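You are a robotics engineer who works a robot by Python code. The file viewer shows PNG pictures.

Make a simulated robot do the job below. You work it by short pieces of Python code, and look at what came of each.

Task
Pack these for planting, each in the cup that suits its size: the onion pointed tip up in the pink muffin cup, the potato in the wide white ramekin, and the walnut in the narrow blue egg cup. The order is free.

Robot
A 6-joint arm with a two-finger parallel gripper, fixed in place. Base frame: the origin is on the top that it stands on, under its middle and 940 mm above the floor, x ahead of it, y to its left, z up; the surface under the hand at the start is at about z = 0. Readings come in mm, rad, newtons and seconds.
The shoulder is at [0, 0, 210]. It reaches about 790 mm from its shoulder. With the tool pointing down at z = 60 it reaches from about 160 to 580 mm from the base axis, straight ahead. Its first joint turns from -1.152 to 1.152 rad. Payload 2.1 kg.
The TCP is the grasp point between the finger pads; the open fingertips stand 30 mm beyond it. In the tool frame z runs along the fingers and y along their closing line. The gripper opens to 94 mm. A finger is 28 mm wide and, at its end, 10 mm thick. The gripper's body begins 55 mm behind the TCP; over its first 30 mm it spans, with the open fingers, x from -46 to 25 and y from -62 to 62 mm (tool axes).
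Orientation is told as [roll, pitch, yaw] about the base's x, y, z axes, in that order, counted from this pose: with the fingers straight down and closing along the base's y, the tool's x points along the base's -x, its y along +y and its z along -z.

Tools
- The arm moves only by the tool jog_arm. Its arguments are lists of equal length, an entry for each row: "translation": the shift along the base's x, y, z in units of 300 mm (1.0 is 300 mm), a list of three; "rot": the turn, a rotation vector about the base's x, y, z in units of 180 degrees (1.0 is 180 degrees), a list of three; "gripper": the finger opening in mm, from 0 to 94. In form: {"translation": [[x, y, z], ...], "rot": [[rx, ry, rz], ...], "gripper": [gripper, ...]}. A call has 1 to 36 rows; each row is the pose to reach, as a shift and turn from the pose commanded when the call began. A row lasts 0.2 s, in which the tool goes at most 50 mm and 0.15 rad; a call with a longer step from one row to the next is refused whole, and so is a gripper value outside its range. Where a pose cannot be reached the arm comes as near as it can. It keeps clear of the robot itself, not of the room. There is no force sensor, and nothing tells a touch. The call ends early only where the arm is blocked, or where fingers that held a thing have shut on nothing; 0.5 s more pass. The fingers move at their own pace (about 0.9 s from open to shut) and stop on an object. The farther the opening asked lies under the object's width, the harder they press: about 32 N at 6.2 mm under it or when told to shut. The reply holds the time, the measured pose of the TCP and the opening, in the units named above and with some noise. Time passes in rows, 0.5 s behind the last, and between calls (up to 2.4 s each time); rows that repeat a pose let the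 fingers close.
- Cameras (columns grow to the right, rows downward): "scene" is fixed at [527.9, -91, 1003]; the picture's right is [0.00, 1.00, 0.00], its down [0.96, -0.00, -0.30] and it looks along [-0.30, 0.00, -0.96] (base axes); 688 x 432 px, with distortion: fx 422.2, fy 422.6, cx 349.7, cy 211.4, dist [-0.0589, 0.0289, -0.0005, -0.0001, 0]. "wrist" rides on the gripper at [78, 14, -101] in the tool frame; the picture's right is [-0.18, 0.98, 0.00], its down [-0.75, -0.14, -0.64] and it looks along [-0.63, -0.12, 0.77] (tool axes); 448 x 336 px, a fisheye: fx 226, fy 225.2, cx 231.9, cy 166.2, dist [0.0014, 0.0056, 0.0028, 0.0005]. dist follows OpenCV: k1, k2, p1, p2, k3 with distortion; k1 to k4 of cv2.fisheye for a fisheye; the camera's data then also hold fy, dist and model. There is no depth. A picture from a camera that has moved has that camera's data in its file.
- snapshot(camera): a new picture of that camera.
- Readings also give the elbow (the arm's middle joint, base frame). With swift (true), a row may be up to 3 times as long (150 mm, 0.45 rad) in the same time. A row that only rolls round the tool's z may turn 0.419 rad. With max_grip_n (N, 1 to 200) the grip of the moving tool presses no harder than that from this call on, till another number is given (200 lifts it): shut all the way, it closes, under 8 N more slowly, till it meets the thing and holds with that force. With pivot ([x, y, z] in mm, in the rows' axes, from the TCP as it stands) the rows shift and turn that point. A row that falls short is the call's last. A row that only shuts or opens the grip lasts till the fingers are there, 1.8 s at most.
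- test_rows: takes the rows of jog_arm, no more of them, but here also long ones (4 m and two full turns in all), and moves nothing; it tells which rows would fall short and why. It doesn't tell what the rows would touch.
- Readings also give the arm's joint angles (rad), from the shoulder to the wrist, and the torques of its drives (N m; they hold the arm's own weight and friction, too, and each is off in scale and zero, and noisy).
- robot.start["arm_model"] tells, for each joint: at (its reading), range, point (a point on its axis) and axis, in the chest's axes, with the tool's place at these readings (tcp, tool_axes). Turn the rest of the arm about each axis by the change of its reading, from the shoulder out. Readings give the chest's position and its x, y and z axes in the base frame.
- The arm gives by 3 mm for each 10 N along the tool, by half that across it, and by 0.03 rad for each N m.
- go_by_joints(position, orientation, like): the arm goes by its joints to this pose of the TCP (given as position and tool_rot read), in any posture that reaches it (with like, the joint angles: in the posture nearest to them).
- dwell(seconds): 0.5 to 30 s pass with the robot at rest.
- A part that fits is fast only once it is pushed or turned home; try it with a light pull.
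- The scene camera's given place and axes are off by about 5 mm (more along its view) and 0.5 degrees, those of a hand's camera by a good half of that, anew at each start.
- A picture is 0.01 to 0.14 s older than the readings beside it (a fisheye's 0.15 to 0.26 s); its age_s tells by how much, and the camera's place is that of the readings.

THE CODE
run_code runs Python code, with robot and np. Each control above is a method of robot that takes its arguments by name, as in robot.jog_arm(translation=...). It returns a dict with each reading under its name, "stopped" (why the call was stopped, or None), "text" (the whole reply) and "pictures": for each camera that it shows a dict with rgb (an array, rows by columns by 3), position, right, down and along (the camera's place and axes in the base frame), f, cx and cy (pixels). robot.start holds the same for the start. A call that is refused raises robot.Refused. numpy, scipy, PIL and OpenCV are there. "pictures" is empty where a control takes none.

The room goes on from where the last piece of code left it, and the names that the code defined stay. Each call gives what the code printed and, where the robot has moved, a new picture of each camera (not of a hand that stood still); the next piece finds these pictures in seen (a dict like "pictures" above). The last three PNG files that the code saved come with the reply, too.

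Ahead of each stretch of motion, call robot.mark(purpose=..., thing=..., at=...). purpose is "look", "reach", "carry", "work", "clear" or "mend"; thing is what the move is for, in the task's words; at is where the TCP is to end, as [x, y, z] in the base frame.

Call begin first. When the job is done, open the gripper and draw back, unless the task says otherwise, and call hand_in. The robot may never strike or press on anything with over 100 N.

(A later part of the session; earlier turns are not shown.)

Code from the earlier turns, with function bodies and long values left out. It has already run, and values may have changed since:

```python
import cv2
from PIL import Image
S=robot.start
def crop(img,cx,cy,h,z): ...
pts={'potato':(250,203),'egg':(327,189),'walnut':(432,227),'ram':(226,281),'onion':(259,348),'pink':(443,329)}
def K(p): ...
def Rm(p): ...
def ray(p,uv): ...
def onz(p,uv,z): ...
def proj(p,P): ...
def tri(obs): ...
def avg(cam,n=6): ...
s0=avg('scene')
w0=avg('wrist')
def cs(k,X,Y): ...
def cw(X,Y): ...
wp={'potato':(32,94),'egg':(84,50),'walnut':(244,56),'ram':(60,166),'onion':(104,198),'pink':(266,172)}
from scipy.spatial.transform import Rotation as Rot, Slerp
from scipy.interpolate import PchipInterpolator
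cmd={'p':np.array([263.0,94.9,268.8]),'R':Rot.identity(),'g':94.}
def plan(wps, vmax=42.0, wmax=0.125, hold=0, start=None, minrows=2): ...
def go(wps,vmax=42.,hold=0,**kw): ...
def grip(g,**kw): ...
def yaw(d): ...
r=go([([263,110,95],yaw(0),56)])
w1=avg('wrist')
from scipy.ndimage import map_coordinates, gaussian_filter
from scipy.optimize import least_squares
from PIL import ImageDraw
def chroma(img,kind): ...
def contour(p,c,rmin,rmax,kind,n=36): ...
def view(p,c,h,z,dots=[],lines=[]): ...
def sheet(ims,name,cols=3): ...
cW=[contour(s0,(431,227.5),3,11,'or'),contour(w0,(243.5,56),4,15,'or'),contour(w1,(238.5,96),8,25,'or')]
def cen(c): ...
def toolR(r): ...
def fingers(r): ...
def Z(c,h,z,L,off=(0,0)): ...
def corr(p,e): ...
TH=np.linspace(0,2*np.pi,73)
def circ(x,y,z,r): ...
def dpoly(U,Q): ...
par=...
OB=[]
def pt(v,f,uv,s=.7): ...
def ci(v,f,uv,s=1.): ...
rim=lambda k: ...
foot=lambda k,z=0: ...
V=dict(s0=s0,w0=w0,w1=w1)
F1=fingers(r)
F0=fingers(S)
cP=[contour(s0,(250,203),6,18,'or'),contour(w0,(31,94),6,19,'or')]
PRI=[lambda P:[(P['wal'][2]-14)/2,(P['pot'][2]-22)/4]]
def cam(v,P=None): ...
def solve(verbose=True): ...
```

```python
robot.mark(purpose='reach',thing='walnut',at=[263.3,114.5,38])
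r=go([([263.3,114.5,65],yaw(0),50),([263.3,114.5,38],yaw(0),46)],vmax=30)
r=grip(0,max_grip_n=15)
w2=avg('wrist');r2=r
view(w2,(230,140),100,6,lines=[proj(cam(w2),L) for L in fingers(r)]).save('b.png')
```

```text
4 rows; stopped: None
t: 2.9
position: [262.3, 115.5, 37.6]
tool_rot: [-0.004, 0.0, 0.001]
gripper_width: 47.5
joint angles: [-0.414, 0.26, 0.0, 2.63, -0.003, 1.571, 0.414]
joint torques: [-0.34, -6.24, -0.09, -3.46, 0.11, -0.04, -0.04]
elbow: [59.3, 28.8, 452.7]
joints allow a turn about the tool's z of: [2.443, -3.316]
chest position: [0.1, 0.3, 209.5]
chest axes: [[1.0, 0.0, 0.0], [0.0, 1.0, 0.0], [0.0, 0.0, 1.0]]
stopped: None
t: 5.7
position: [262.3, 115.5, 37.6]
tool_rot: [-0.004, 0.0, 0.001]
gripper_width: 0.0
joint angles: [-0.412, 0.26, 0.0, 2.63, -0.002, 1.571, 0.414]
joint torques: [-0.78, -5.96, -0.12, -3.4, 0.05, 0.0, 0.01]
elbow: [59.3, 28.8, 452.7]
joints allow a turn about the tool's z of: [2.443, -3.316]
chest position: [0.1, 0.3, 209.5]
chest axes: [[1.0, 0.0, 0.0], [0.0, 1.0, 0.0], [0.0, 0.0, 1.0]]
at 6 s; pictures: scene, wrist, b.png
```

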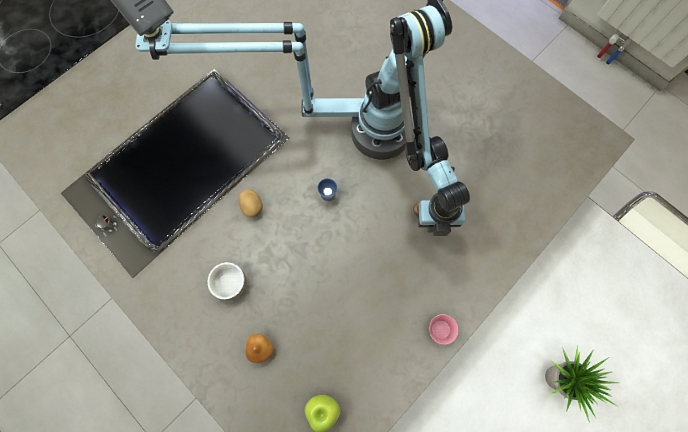

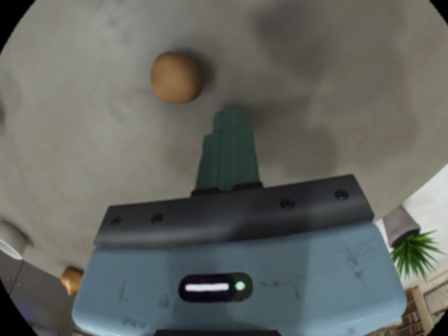

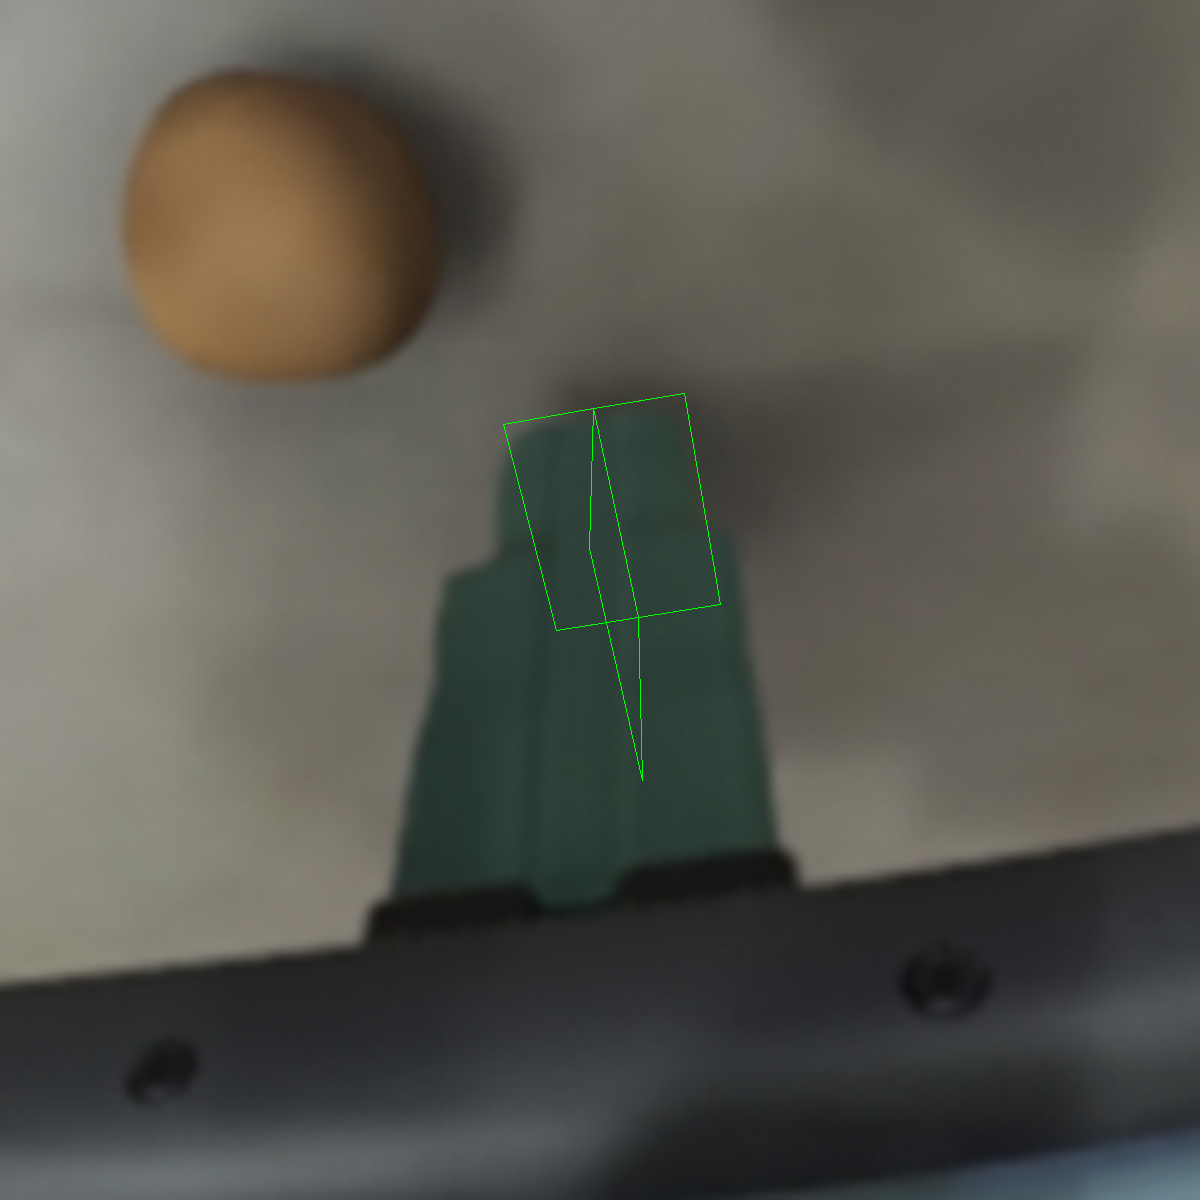

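```python
s2=avg('scene');w2=avg('wrist');V['w2']=w2
cW2=contour(w2,(176,77),15,35,'or')
for z in(8,12,16):
    Q=onz(cam(w2),cW2,z);print(z,onz(cam(w2),cen(cW2),z).round(1),cv2.fitEllipse(Q[:,:2].astype(np.float32)))
def ortho(p,x0,x1,y0,y1,z,res=1.):
    X,Y=np.meshgrid(np.arange(x0,x1,res),np.arange(y0,y1,res),indexing='ij')
    U=proj(p,np.c_[X.ravel(),Y.ravel(),np.full(X.size,z)]).astype(np.float32).reshape(*X.shape,2)
    return cv2.remap(p['rgb'],U[...,0],U[...,1],cv2.INTER_CUBIC)
def hp(a):
    a=a.astype(float).mean(2);return gaussian_filter(a,1.)-gaussian_filter(a,4)
for z in range(-20,16,3):
    o=[]
    for box in[(170,290,-30,50),(190,270,170,240)]:
        a=hp(ortho(cam(w1),*box,z));b=hp(ortho(cam(w2),*box,z));o.append(np.corrcoef(a.ravel(),b.ravel())[0,1])
    print(z,np.round(o,2))
def br(p):
    q=dict(p);q['rgb']=(255*np.clip(p['rgb']/150.,0,1)**.7).astype(np.uint8);return q
sheet([view(s2,(425,212),30,10,proj(cam(s2),onz(cam(w2),cW2,13))),view(w2,(176,77),50,6,cW2),view(br(w0),(145,165),50,6),view(br(w1),(170,160),50,6)],'a.png',2)
```

```text
8 [[220.9  87.5   8. ]] ((221.4620361328125, 86.95943450927734), (34.082637786865234, 35.320335388183594), 86.7297592163086)
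12 [[219.9  88.8  12. ]] ((220.43992614746094, 88.22004699707031), (33.069602966308594, 34.27051544189453), 86.72969818115234)
16 [[218.9  90.   16. ]] ((219.41783142089844, 89.48065185546875), (32.05657196044922, 33.22069549560547), 86.72978973388672)
-20 [ 0.11 -0.07]
-17 [ 0.14 -0.06]
-14 [ 0.19 -0.06]
-11 [ 0.24 -0.04]
-8 [ 0.27 -0.01]
-5 [0.31 0.03]
-2 [0.33 0.06]
1 [0.34 0.11]
4 [0.31 0.14]
7 [0.26 0.17]
10 [0.19 0.16]
13 [0.13 0.13]
at 6 s; pictures: a.png
```

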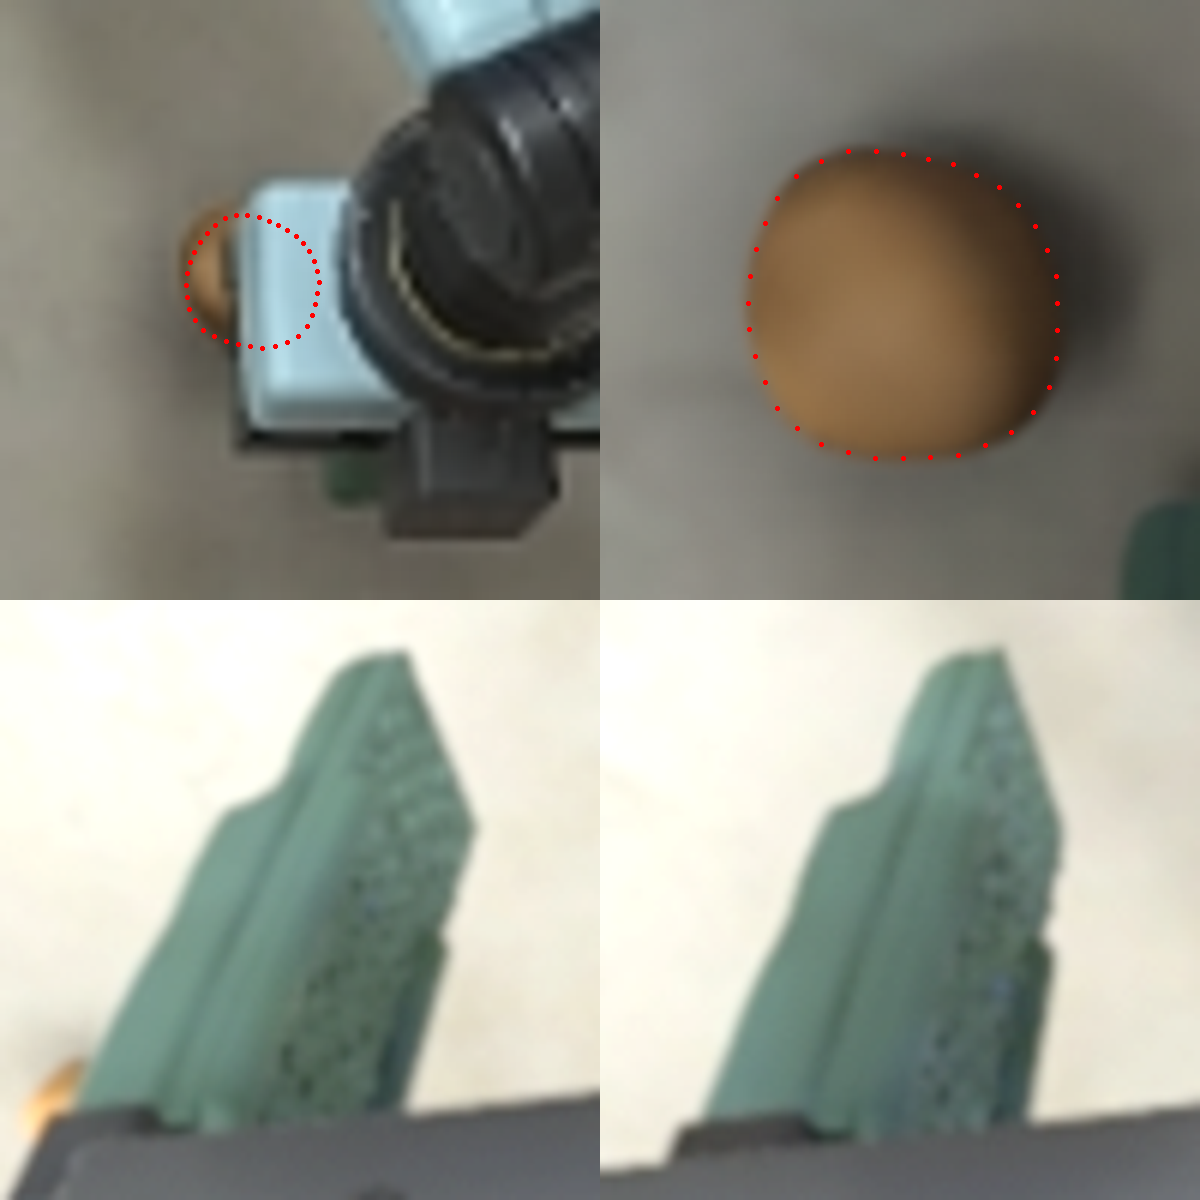

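```python
def widths(p,c,z):
    C=onz(p,cen(c),z)[0];d=C-p['position'];D=np.linalg.norm(d);d/=D
    rr=ray(p,c);Q=rr*(D/(rr@d))[:,None]-d*D
    ax=np.cross(d,[0,0,-1.]);Q=Rot.from_rotvec(ax/np.linalg.norm(ax)*np.arccos(-d[2])).apply(Q)
    return {a:round(float(np.ptp(Q[:,:2]@[-np.sin(np.radians(a)),np.cos(np.radians(a))])),1) for a in range(-90,90,10)}
print('before',widths(cam('w1'),cW[2],13));Wd=widths(cam(w2),cW2,13);print('now',Wd)
a=min(Wd,key=Wd.get);print(a)
if 10<=a<=50:
    robot.mark(purpose='mend',thing='walnut',at=[219,88,32.5])
    r=go([([255,111,70],yaw(a*.3),30),([219,88,75],yaw(a),56)],vmax=35)
    w3=avg('wrist');s3=avg('scene');r3=robot.snapshot(camera='wrist')
    view(w3,(230,140),100,6,lines=[proj(cam(w3),L) for L in fingers(r)]).save('b.png')
```

```text
before {-90: 34.6, -80: 34.9, -70: 35.3, -60: 34.7, -50: 33.3, -40: 31.6, -30: 29.8, -20: 28.9, -10: 29.0, 0: 29.5, 10: 29.8, 20: 30.1, 30: 30.4, 40: 30.7, 50: 31.1, 60: 31.8, 70: 32.6, 80: 33.8}
now {-90: 33.2, -80: 33.8, -70: 34.4, -60: 34.5, -50: 34.1, -40: 33.4, -30: 32.4, -20: 31.6, -10: 31.0, 0: 31.1, 10: 31.2, 20: 31.5, 30: 31.4, 40: 31.5, 50: 31.3, 60: 31.0, 70: 31.4, 80: 32.2}
-10
at 6 s; pictures: none, as the robot has not moved
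```

```python
a=20
robot.mark(purpose='mend',thing='walnut',at=[219,88,32.5])
r=go([([256,111,68],yaw(a*.3),30),([219,88,72],yaw(a),56)],vmax=35)
w3=avg('wrist');s3=avg('scene');r3=r
view(w3,(230,140),100,6,lines=[proj(cam(w3),L) for L in fingers(r)]).save('b.png')
```

```text
5 rows; stopped: None
t: 7.1
position: [219.8, 87.9, 70.5]
tool_rot: [0.001, -0.005, 0.351]
gripper_width: 55.8
joint angles: [-0.384, -0.101, 0.0, 2.447, 0.0, 1.566, 0.033]
joint torques: [-0.66, -3.09, -0.09, -3.97, 0.04, 0.03, 0.0]
elbow: [-21.3, -7.7, 459.1]
joints allow a turn about the tool's z of: [2.967, -2.967]
chest position: [0.1, 0.3, 209.5]
chest axes: [[1.0, 0.0, 0.0], [0.0, 1.0, 0.0], [0.0, 0.0, 1.0]]
at 7 s; pictures: scene, wrist, b.png
```

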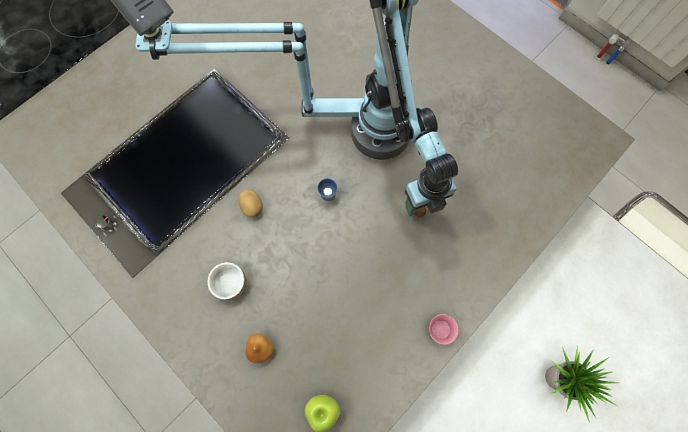

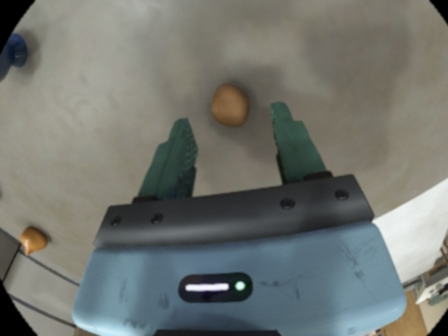

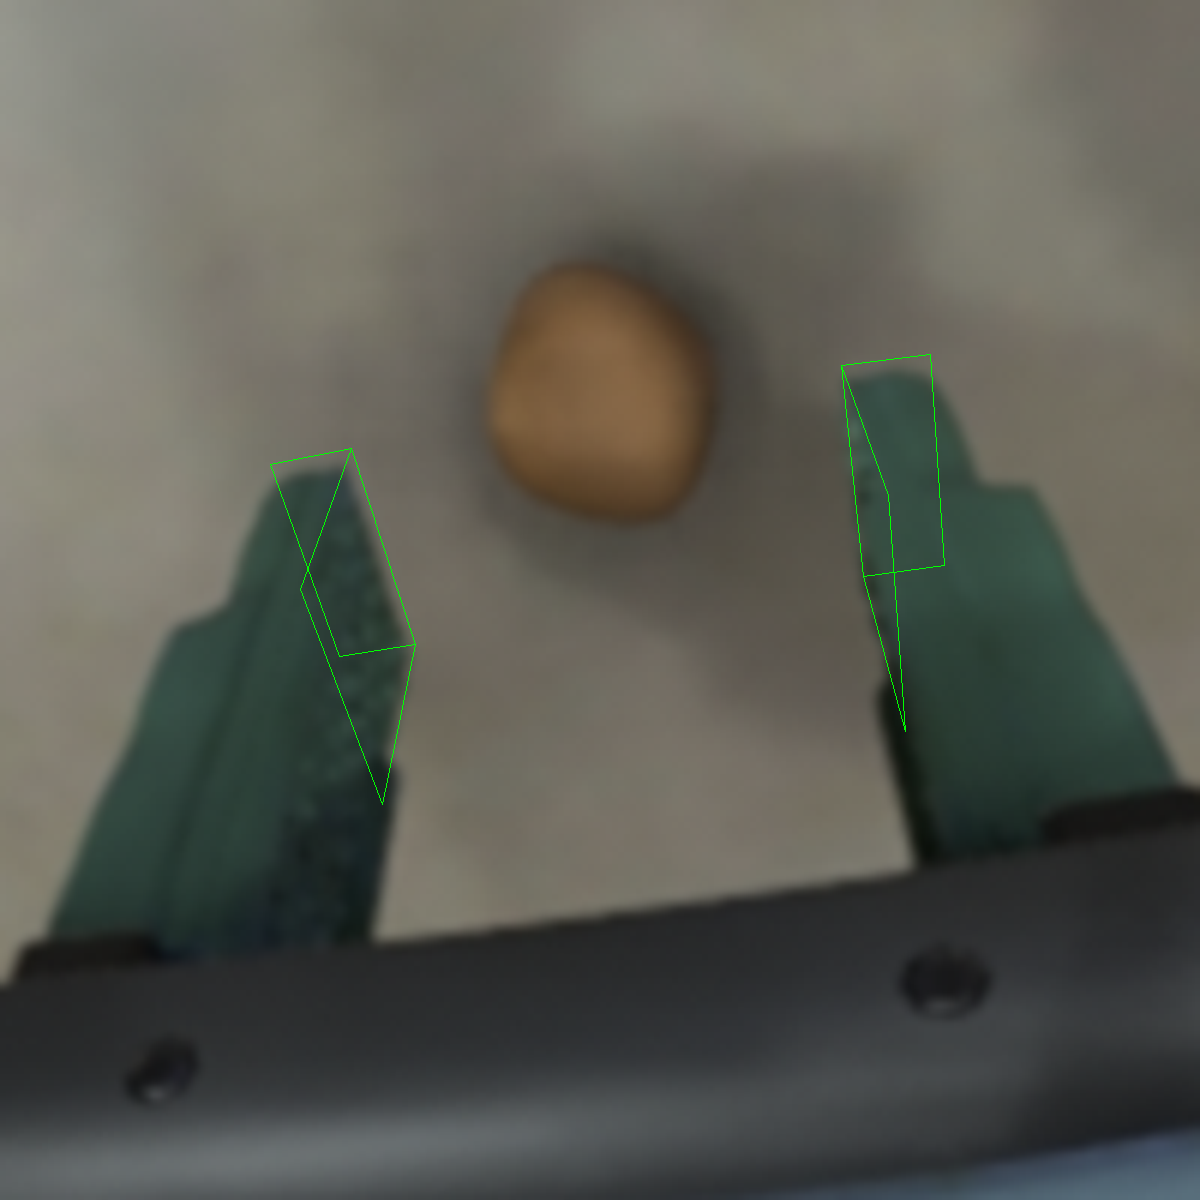

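```python
V['w3']=w3;V['s3']=s3
cW3=contour(w3,(230,105),10,30,'or')
par['wal2']=np.array([219,88,13.])
pt('w2',lambda P:P['wal2'],cen(cW2),1);pt('w3',lambda P:P['wal2'],cen(cW3),1)
solve()
print(widths(cam('w3'),cW3,13));print(w3['position'])
def ov(v,c,h,z):
    C=cam(v);L=[proj(C,f(k)(par)) for k in('egg','ram','pink') for f in(rim,foot)]
    return view(V[v],c,h,z,proj(C,[par['wal2'],par['tip'],par['pot']]),L)
sheet([ov('s3',(422,205),30,10),ov('w3',(20,55),30,10),ov('w3',(33,241),30,10),ov('w2',(72,280),30,10)],'a.png',2)
```

```text
es [ 1.7  0.5  5.7 -1.3  5.8  1.3] +- [3.7 3.5 5.3 3.6 3.7 4.7]
ew [ 0.1  4.2 -3.1  2.3  0.6 -2.1] +- [0.8 0.8 1.2 4.  3.9 3.8]
wal [263.3 114.3  12.2] +- [1.1 0.8 2. ]
pot [ 202.2 -327.    18.9] +- [2.3 3.3 2.9]
egg [ 172.9 -137.5   43.7   24.7   19.2] +- [1.3 1.9 1.6 0.5 1.1]
ram [ 394.2 -366.6   39.5   42.6   37.2] +- [2.3 3.1 2.4 0.7 5.8]
pink [502.6 124.   28.2  33.5  21. ] +- [2.4 1.7 3.3 0.7 1.1]
tip [ 543.  -287.5   58.8] +- [3.1 3.3 3.4]
wal2 [221.8  86.6   4.9] +- [1.4 1.  3.4]
[('s0', 0.4), ('w0', 0.3), ('w1', 0.3), ('w1', 1.1), ('w0', 0.9), ('s0', 0.3), ('w0', 0.2), ('s0', 0.4), ('s0', 0.4), ('w0', 0.4), ('w0', 0.5), ('w1', 0.8), ('w1', 0.3), ('s0', 0.2), ('w0', 0.3), ('w1', 0.2), ('w1', 0.2), ('s0', 0.2), ('s0', 0.2), ('w0', 0.3), ('s0', 0.2), ('w1', 0.2), ('w2', 0.0), ('w3', 0.0)]
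{-90: 33.5, -80: 34.5, -70: 35.5, -60: 36.0, -50: 36.0, -40: 35.3, -30: 34.1, -20: 32.4, -10: 30.5, 0: 30.0, 10: 30.0, 20: 30.7, 30: 31.2, 40: 31.5, 50: 31.5, 60: 31.7, 70: 32.0, 80: 32.5}
[142.1  74.7 172.7]
at 7 s; pictures: a.png
```

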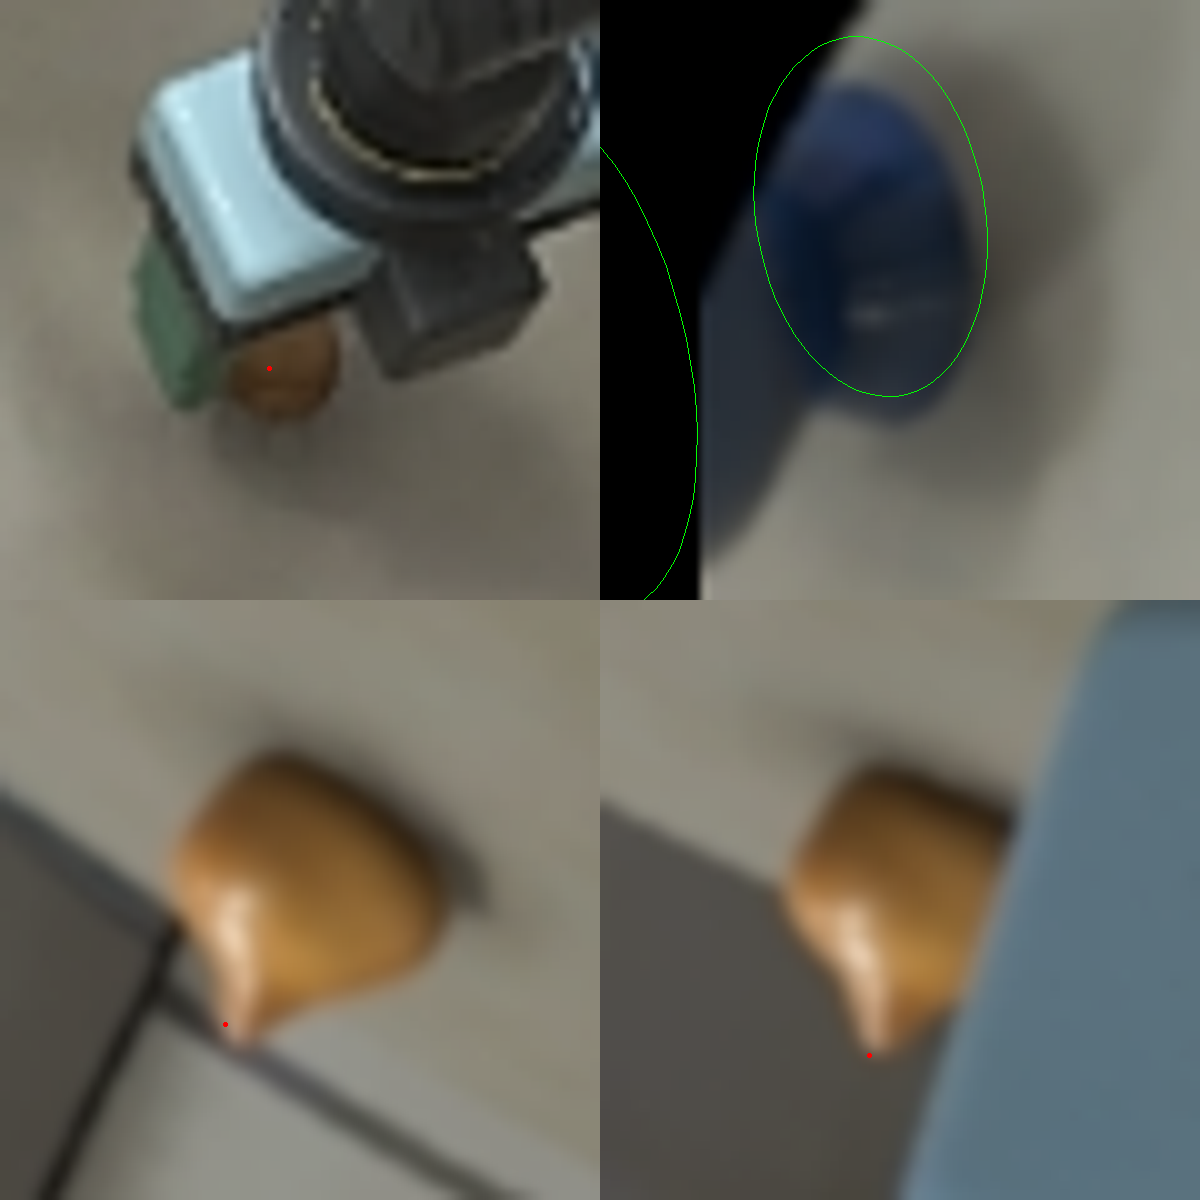

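```python
V['f0']=S['pictures']['wrist'];V['f1']=w1
OB[3]=('f1',)+OB[3][1:];OB[4]=('f0',)+OB[4][1:]
def solve(verbose=True):
    for v in V:
        if v[0]=='w': par.setdefault('e_'+v,np.zeros(6))
    ks=list(par);n=np.cumsum([0]+[len(par[k]) for k in ks])
    un=lambda x:{k:x[n[i]:n[i+1]] for i,k in enumerate(ks)}
    def res(x,sep=False):
        P=un(x);C={v:cam(v,P) for v in V};o=[]
        for v,kind,f,uv,s in OB:
            U=proj(C[v],f(P)) if kind!='e' else proj(C[v],f(P,C[v]))
            o.append(((U-uv).ravel() if kind=='p' else dpoly(U,uv))/s)
        if sep: return o
        o+=[P['es']/[4,4,7,7,7,7],P['ew']/[2.5,2.5,3,5,5,5]]+[P[k]/[1,1,1,5,5,5] for k in ks if k[:2]=='e_']+[np.array(f(P)) for f in PRI]
        return np.concatenate(o)
    R=least_squares(res,np.concatenate([np.array(par[k],float) for k in ks]),loss='soft_l1',f_scale=2,max_nfev=15)
    par.update(un(R.x));sd=un(np.sqrt(np.diag(np.linalg.pinv(R.jac.T@R.jac))))
    for k in ks: print(k,par[k].round(1),'+-',sd[k].round(1))
    if verbose: print([(o[0],round(float(np.sqrt((e**2).mean())*o[4]),1)) for o,e in zip(OB,res(R.x,True))])
pt('s3',lambda P:P['wal2'],Z((422,205),30,10,[(276,355)]),.8)
ci('w3',foot('egg'),Z((20,55),30,10,[(850,82),(925,130),(972,260),(945,385),(895,425)],(600,0)))
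pt('w3',lambda P:P['tip'],Z((33,241),30,10,[(238,1050)],(0,600)),1)
pt('w2',lambda P:P['tip'],Z((72,280),30,10,[(882,1055)],(600,600)),1)
PRI.append(lambda P:[(P['wal2'][2]-14)/2])
solve()
for z in(10,14,18): print(onz(cam('w3'),cen(cW3),z),onz(cam(w3),cen(cW3),z))
```

```text
es [ 1.7  0.6  7.2 -2.   6.  -0.7] +- [3.7 3.5 5.7 3.6 3.8 4.7]
ew [ 0.2  3.5 -2.6 -1.1 -0.6 -2.1] +- [0.7 0.8 1.2 4.3 4.  3.8]
wal [264.3 113.7  13. ] +- [1.4 1.1 1.8]
pot [ 204.1 -326.1   19.8] +- [2.5 3.4 2.7]
egg [ 174.8 -137.1   44.7   24.5   18.5] +- [1.5 1.9 1.3 0.6 0.7]
ram [ 395.5 -364.7   41.9   42.5   33.4] +- [2.5 3.2 2.3 0.7 5. ]
pink [502.7 124.5  29.2  33.5  20.9] +- [2.4 1.9 3.3 0.7 1.1]
tip [ 543.6 -285.9   60.9] +- [3.1 3.2 2.8]
e_w0 [ 0.2 -0.1  0.   0.1  2.7 -2.3] +- [0.9 0.9 0.9 3.5 3.3 3.6]
e_w1 [-0.1  1.2 -0.2 -1.  -0.6 -3.2] +- [0.9 1.  0.9 3.9 3.4 3.6]
wal2 [219.6  87.4  11.5] +- [1.2 1.1 2. ]
e_w2 [-0.7 -0.1 -0.4 -0.5 -2.8 -2.1] +- [0.9 0.9 1.  4.3 4.3 4.3]
e_w3 [ 0.6  0.1 -0.1 -0.4 -0.4  7.7] +- [0.9 0.9 0.9 4.1 3.7 4.4]
[('s0', 0.3), ('w0', 0.2), ('w1', 0.2), ('f1', 1.0), ('f0', 0.9), ('s0', 0.2), ('w0', 0.2), ('s0', 0.5), ('s0', 0.4), ('w0', 0.3), ('w0', 0.3), ('w1', 0.4), ('w1', 0.3), ('s0', 0.3), ('w0', 0.2), ('w1', 0.3), ('w1', 0.6), ('s0', 0.2), ('s0', 0.2), ('w0', 0.3), ('s0', 0.1), ('w1', 0.2), ('w2', 0.3), ('w3', 0.6), ('s3', 0.3), ('w3', 0.2), ('w3', 0.2), ('w2', 0.2)]
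[[219.65382075  87.07396136  10.        ]] [[219.6943892   86.18106883  10.        ]]
[[217.8181854  86.8009646  14.       ]] [[217.85918314  85.91578029  14.        ]]
[[215.98255005  86.52796785  18.        ]] [[216.02397709  85.65049175  18.        ]]
at 7 s; pictures: none, as the robot has not moved
```

```python
robot.mark(purpose='mend',thing='walnut',at=[218.5,87,32.5])
r=go([([218.5,87,32.5],yaw(20),48)],vmax=25)
w4=avg('wrist')
view(w4,(230,140),100,6,lines=[proj(cam(w4),L) for L in fingers(r)]).save('b.png')
```

```text
4 rows; stopped: None
t: 8.4
position: [217.5, 87.7, 33.1]
tool_rot: [0.002, 0.001, 0.351]
gripper_width: 47.6
joint angles: [-0.38, 0.14, 0.0, 2.728, 0.002, 1.573, 0.031]
joint torques: [-1.08, -4.2, -0.15, -3.19, 0.02, 0.05, 0.04]
elbow: [31.0, 11.1, 456.3]
joints allow a turn about the tool's z of: [2.967, -2.967]
chest position: [0.1, 0.3, 209.5]
chest axes: [[1.0, 0.0, 0.0], [0.0, 1.0, 0.0], [0.0, 0.0, 1.0]]
at 8 s; pictures: scene, wrist, b.png
```

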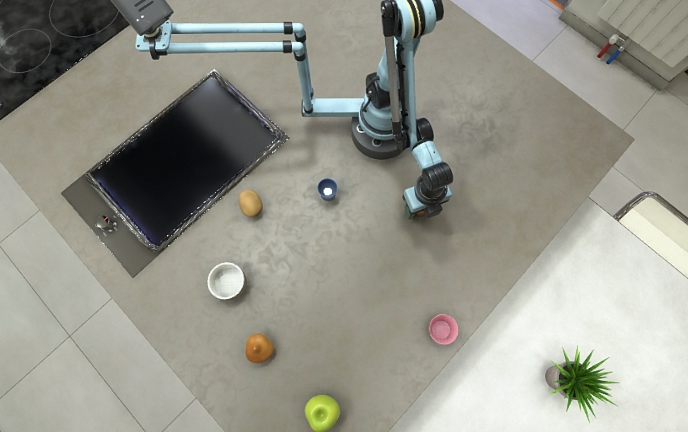

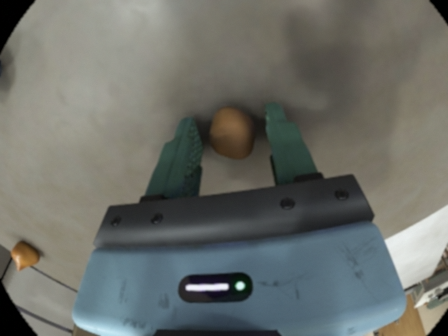

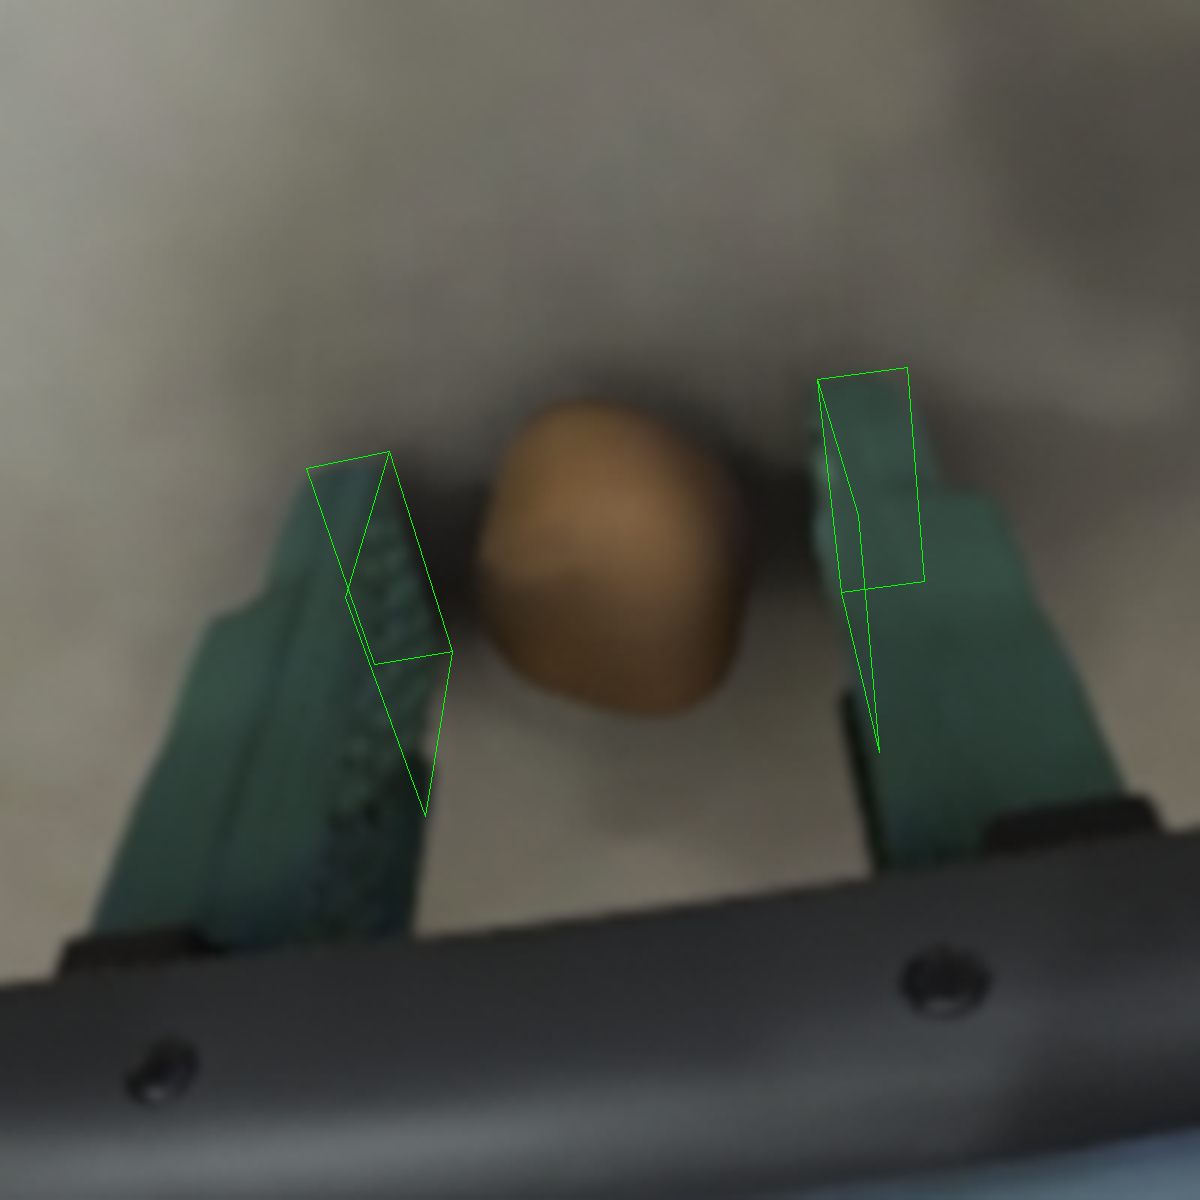

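```python
r=grip(0,max_grip_n=6)
w5=avg('wrist');r5=r
view(w5,(230,140),100,6,lines=[proj(cam(w5),L) for L in fingers(r)]).save('b.png')
```

```text
stopped: None
t: 10.2
position: [217.6, 87.7, 33.1]
tool_rot: [0.002, 0.001, 0.351]
gripper_width: 30.9
joint angles: [-0.38, 0.14, 0.0, 2.728, 0.002, 1.573, 0.031]
joint torques: [-0.75, -4.46, -0.12, -2.99, 0.06, 0.0, 0.01]
elbow: [31.0, 11.1, 456.3]
joints allow a turn about the tool's z of: [2.967, -2.967]
chest position: [0.1, 0.3, 209.5]
chest axes: [[1.0, 0.0, 0.0], [0.0, 1.0, 0.0], [0.0, 0.0, 1.0]]
at 10 s; pictures: scene, wrist, b.png
```

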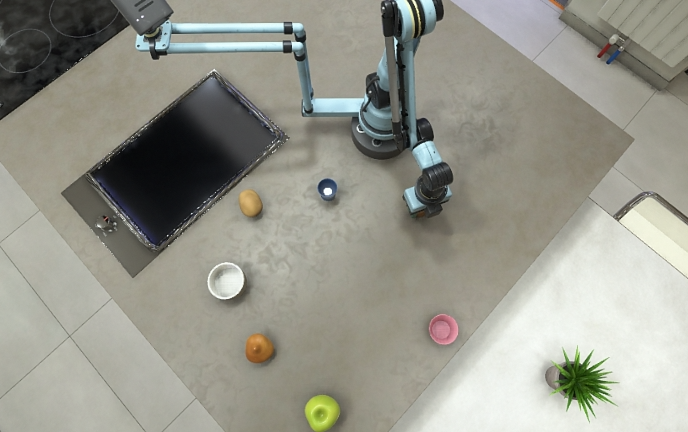

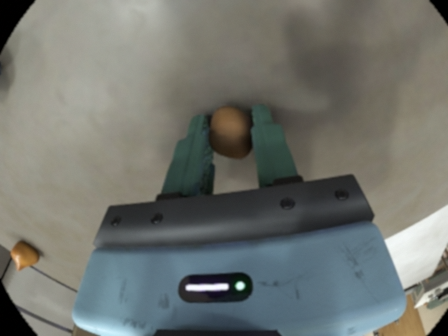

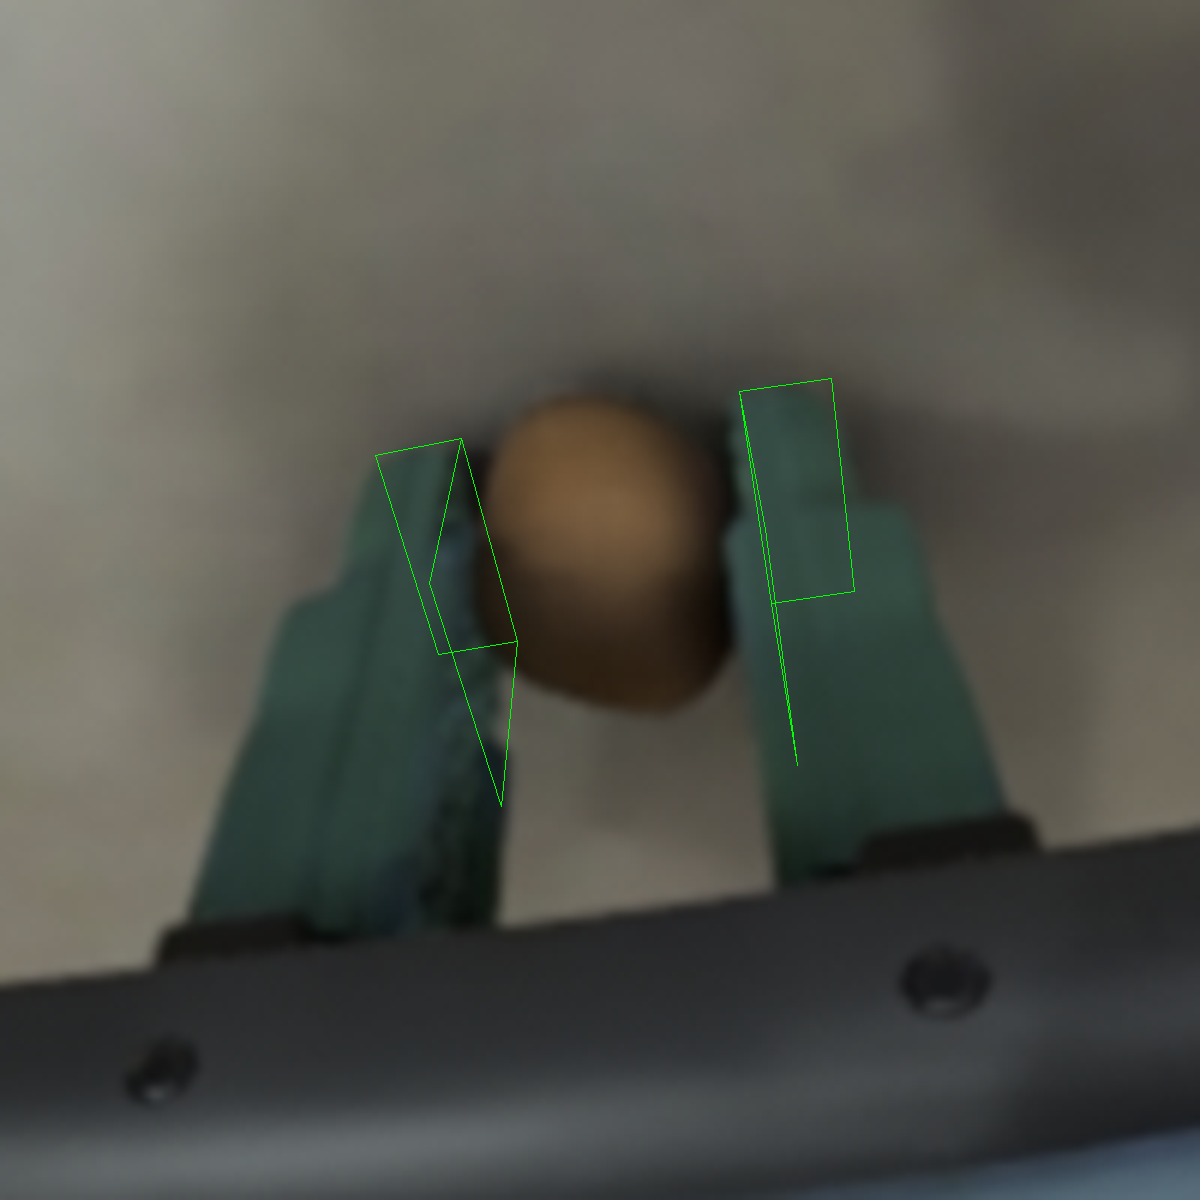

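```python
robot.mark(purpose='carry',thing='walnut',at=[175,-137,76])
r=go([([218,80,85],yaw(20),0),([203,-30,130],yaw(17),0),([175,-137,112],yaw(15),0)],vmax=38)
w6=avg('wrist');s6=avg('scene');r6=r;V['w6']=w6
ov('w6',(230,110),80,7).save('b.png')
```

```text
10 rows; stopped: None
t: 12.6
position: [173.0, -137.4, 110.9]
tool_rot: [-0.001, 0.0, 0.261]
gripper_width: 30.9
joint angles: [0.672, -0.356, 0.0, 2.155, 0.0, 1.569, -0.934]
joint torques: [-1.23, -2.51, -0.07, -5.13, -0.05, -0.09, 0.05]
elbow: [-69.8, 53.0, 441.9]
joints allow a turn about the tool's z of: [3.84, -1.92]
chest position: [0.1, 0.3, 209.5]
chest axes: [[1.0, 0.0, 0.0], [0.0, 1.0, 0.0], [0.0, 0.0, 1.0]]
at 13 s; pictures: scene, wrist, b.png
```

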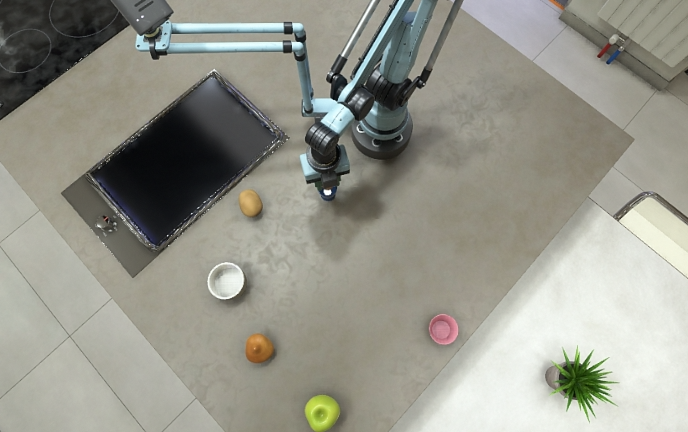

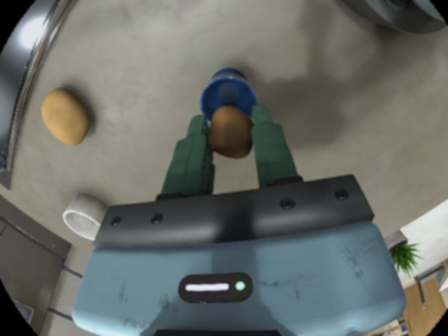

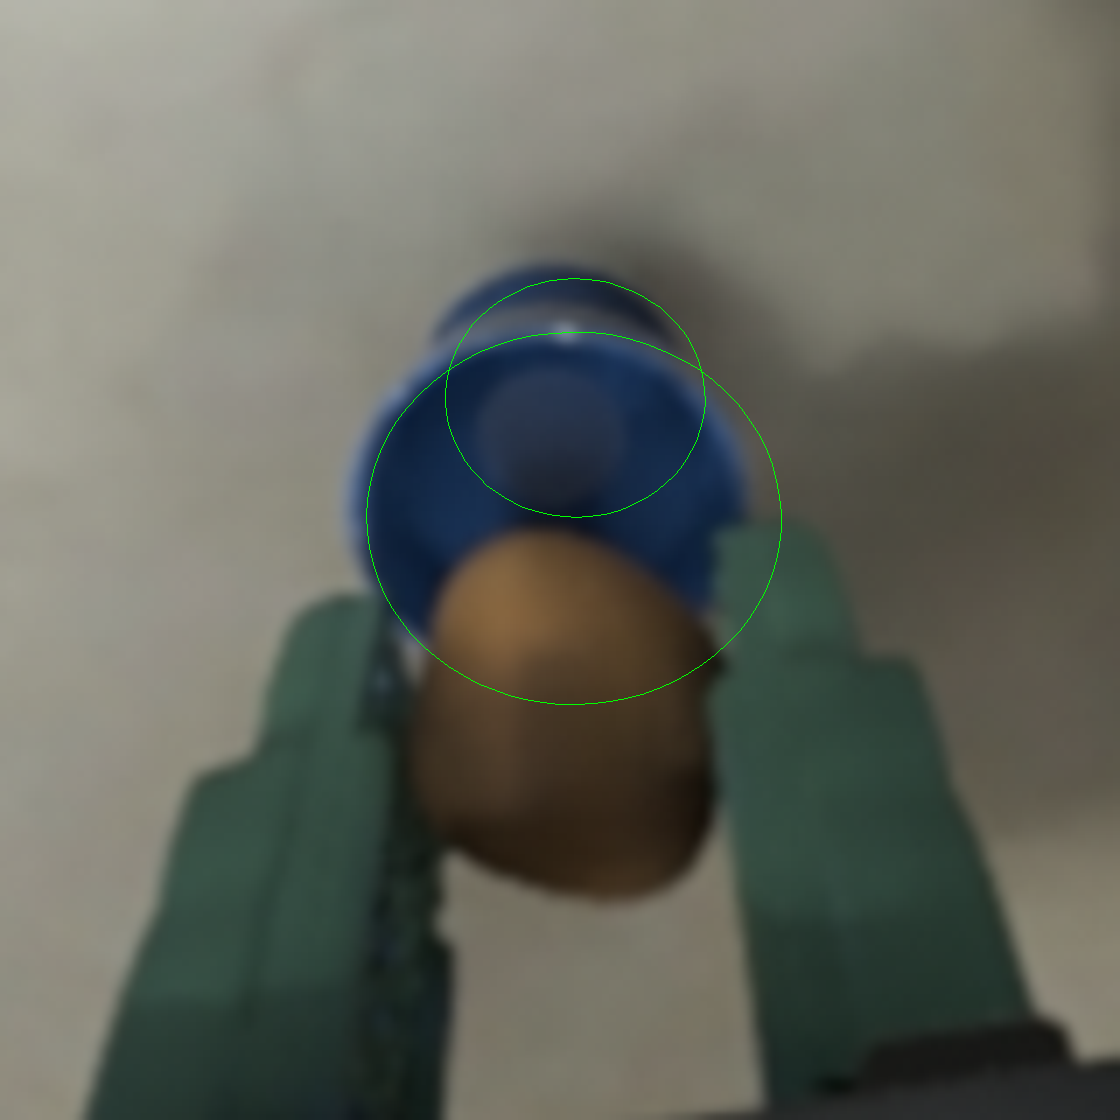

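```python
ci('w6',rim('egg'),Z((230,110),80,7,[(344,500),(372,410),(445,347),(555,323),(660,352),(725,420),(750,500),(365,585),(410,643)]),.7)
ci('w6',foot('egg'),Z((230,110),80,7,[(436,328),(485,280),(550,261),(620,280),(668,325)]),1)
par['eggb']=np.array([20,10.])
eb=lambda P:circ(P['egg'][0],P['egg'][1],*P['eggb'])
ci('w6',eb,Z((230,110),80,7,[(477,440),(550,370),(625,437),(552,508)]),.7)
ci('s0',eb,Z(pts['egg'],30,8,[(694,260),(727,231),(760,260),(727,290)],(480,0)))
cP6=contour(w6,(66,116),12,40,'or');pt('w6',lambda P:P['pot'],cen(cP6),1)
solve()
C=cam(w6)
for z in(42,45,48):
    Q=onz(C,OB[-5][3],z);f=least_squares(lambda x:np.hypot(Q[:,0]-x[0],Q[:,1]-x[1])-x[2],[173,-139,24]);print(z,f.x)
print(widths(cam('w6'),cP6,21));print(widths(cam('s0'),cP[0],21))
sheet([ov('w6',(230,100),50,6),view(w6,(66,116),50,6,cP6),ov('w6',(85,217),50,6),ov('w0',(84,50),25,12)],'a.png',2)
```

```text
es [ 1.3  0.4  3.6 -2.2  4.9 -0.6] +- [3.6 3.5 4.7 3.5 3.6 4.4]
ew [ 0.4  3.6 -3.1 -1.4 -1.1 -2.6] +- [0.7 0.7 1.1 4.2 3.8 3.5]
wal [264.3 113.3  12.8] +- [1.3 1.1 1.9]
pot [ 203.4 -329.1   18.7] +- [1.9 2.6 2.3]
egg [ 174.3 -139.3   44.2   24.2   19.1] +- [1.2 1.2 1.1 0.3 0.5]
ram [ 395.9 -367.3   42.2   42.6   33.5] +- [2.1 2.6 2.2 0.7 4.8]
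pink [503.6 123.8  28.6  33.6  21. ] +- [2.2 1.8 3.2 0.7 1.1]
tip [ 544.7 -288.    61.4] +- [2.7 2.8 2.7]
e_w0 [ 0.  -0.1 -0.1 -0.1  1.5 -2.5] +- [0.9 0.9 0.9 3.4 3.1 3.4]
e_w1 [-0.4  1.2 -0.3 -0.6 -1.4 -3.3] +- [0.9 1.  0.9 3.8 3.3 3.5]
wal2 [219.6  87.   11.2] +- [1.2 1.  2. ]
e_w2 [-0.8 -0.1 -0.4 -0.4 -3.2 -2. ] +- [1.  0.9 1.  4.2 4.3 4.2]
e_w3 [ 0.5  0.  -0.3  0.2 -1.4  7.7] +- [0.9 0.8 0.9 4.  3.7 4.2]
eggb [19.5  9.9] +- [1.9 0.3]
e_w6 [ 0.6  0.3  0.  -2.4  2.6 -0.7] +- [0.9 0.9 0.9 4.5 4.4 4.6]
[('s0', 0.3), ('w0', 0.2), ('w1', 0.2), ('f1', 1.1), ('f0', 0.9), ('s0', 0.3), ('w0', 0.1), ('s0', 0.5), ('s0', 0.4), ('w0', 0.3), ('w0', 0.3), ('w1', 0.5), ('w1', 0.3), ('s0', 0.3), ('w0', 0.3), ('w1', 0.3), ('w1', 0.6), ('s0', 0.2), ('s0', 0.2), ('w0', 0.3), ('s0', 0.1), ('w1', 0.1), ('w2', 0.4), ('w3', 0.6), ('s3', 0.4), ('w3', 0.4), ('w3', 0.2), ('w2', 0.2), ('w6', 0.2), ('w6', 0.3), ('w6', 0.1), ('s0', 0.1), ('w6', 0.2)]
42 [ 174.57749815 -140.47494613   24.40923464]
45 [ 173.2403437  -140.50549411   23.99031708]
48 [ 171.90318924 -140.53604209   23.57139953]
{-90: 70.2, -80: 71.6, -70: 71.5, -60: 71.1, -50: 69.2, -40: 67.6, -30: 66.1, -20: 64.8, -10: 61.8, 0: 59.4, 10: 56.3, 20: 53.0, 30: 52.1, 40: 53.2, 50: 56.3, 60: 60.2, 70: 64.0, 80: 67.5}
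{-90: 67.4, -80: 68.5, -70: 68.1, -60: 68.4, -50: 68.4, -40: 67.6, -30: 66.2, -20: 63.7, -10: 60.1, 0: 57.3, 10: 55.0, 20: 53.3, 30: 53.9, 40: 56.6, 50: 59.3, 60: 62.2, 70: 65.0, 80: 66.4}
at 13 s; pictures: a.png
```

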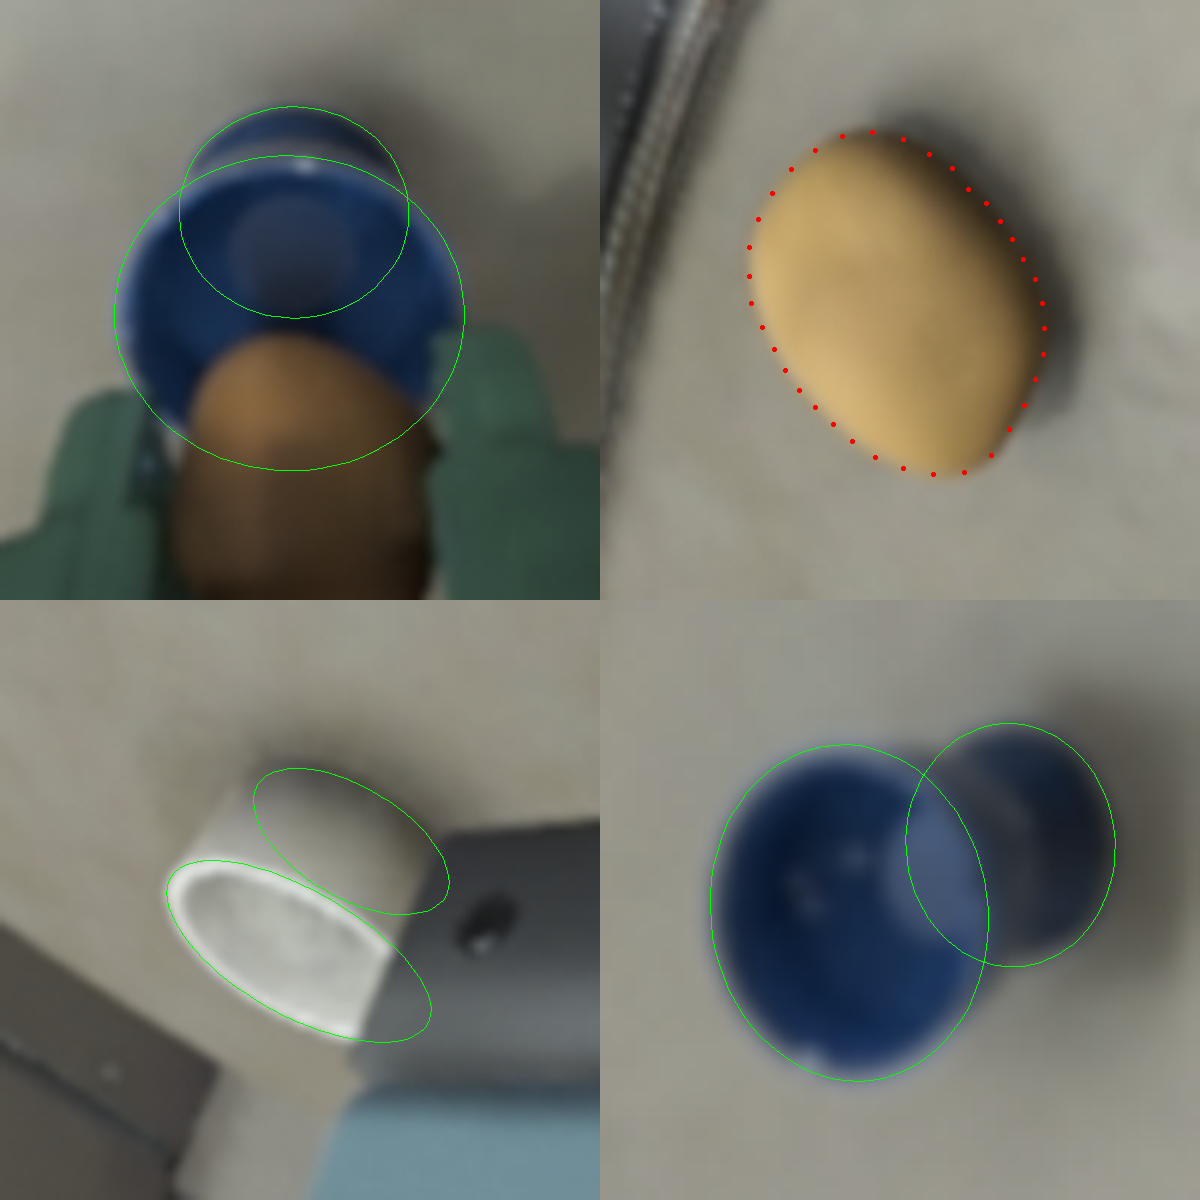

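```python
robot.mark(purpose='carry',thing='walnut',at=[174,-139.7,75.5])
r=go([([174,-139.7,75.5],yaw(15),0)],vmax=22)
w7=avg('wrist');V['w7']=w7
ov('w7',(230,120),70,7).save('b.png')
```

```text
4 rows; stopped: None
t: 13.7
position: [174.4, -139.7, 77.1]
tool_rot: [-0.003, 0.002, 0.261]
gripper_width: 30.5
joint angles: [0.668, -0.194, 0.0, 2.391, -0.003, 1.569, -0.93]
joint torques: [-0.31, -2.78, -0.09, -4.21, 0.12, -0.05, -0.04]
elbow: [-38.4, 29.7, 456.3]
joints allow a turn about the tool's z of: [3.84, -1.92]
chest position: [0.1, 0.3, 209.5]
chest axes: [[1.0, 0.0, 0.0], [0.0, 1.0, 0.0], [0.0, 0.0, 1.0]]
at 14 s; pictures: scene, wrist, b.png
```

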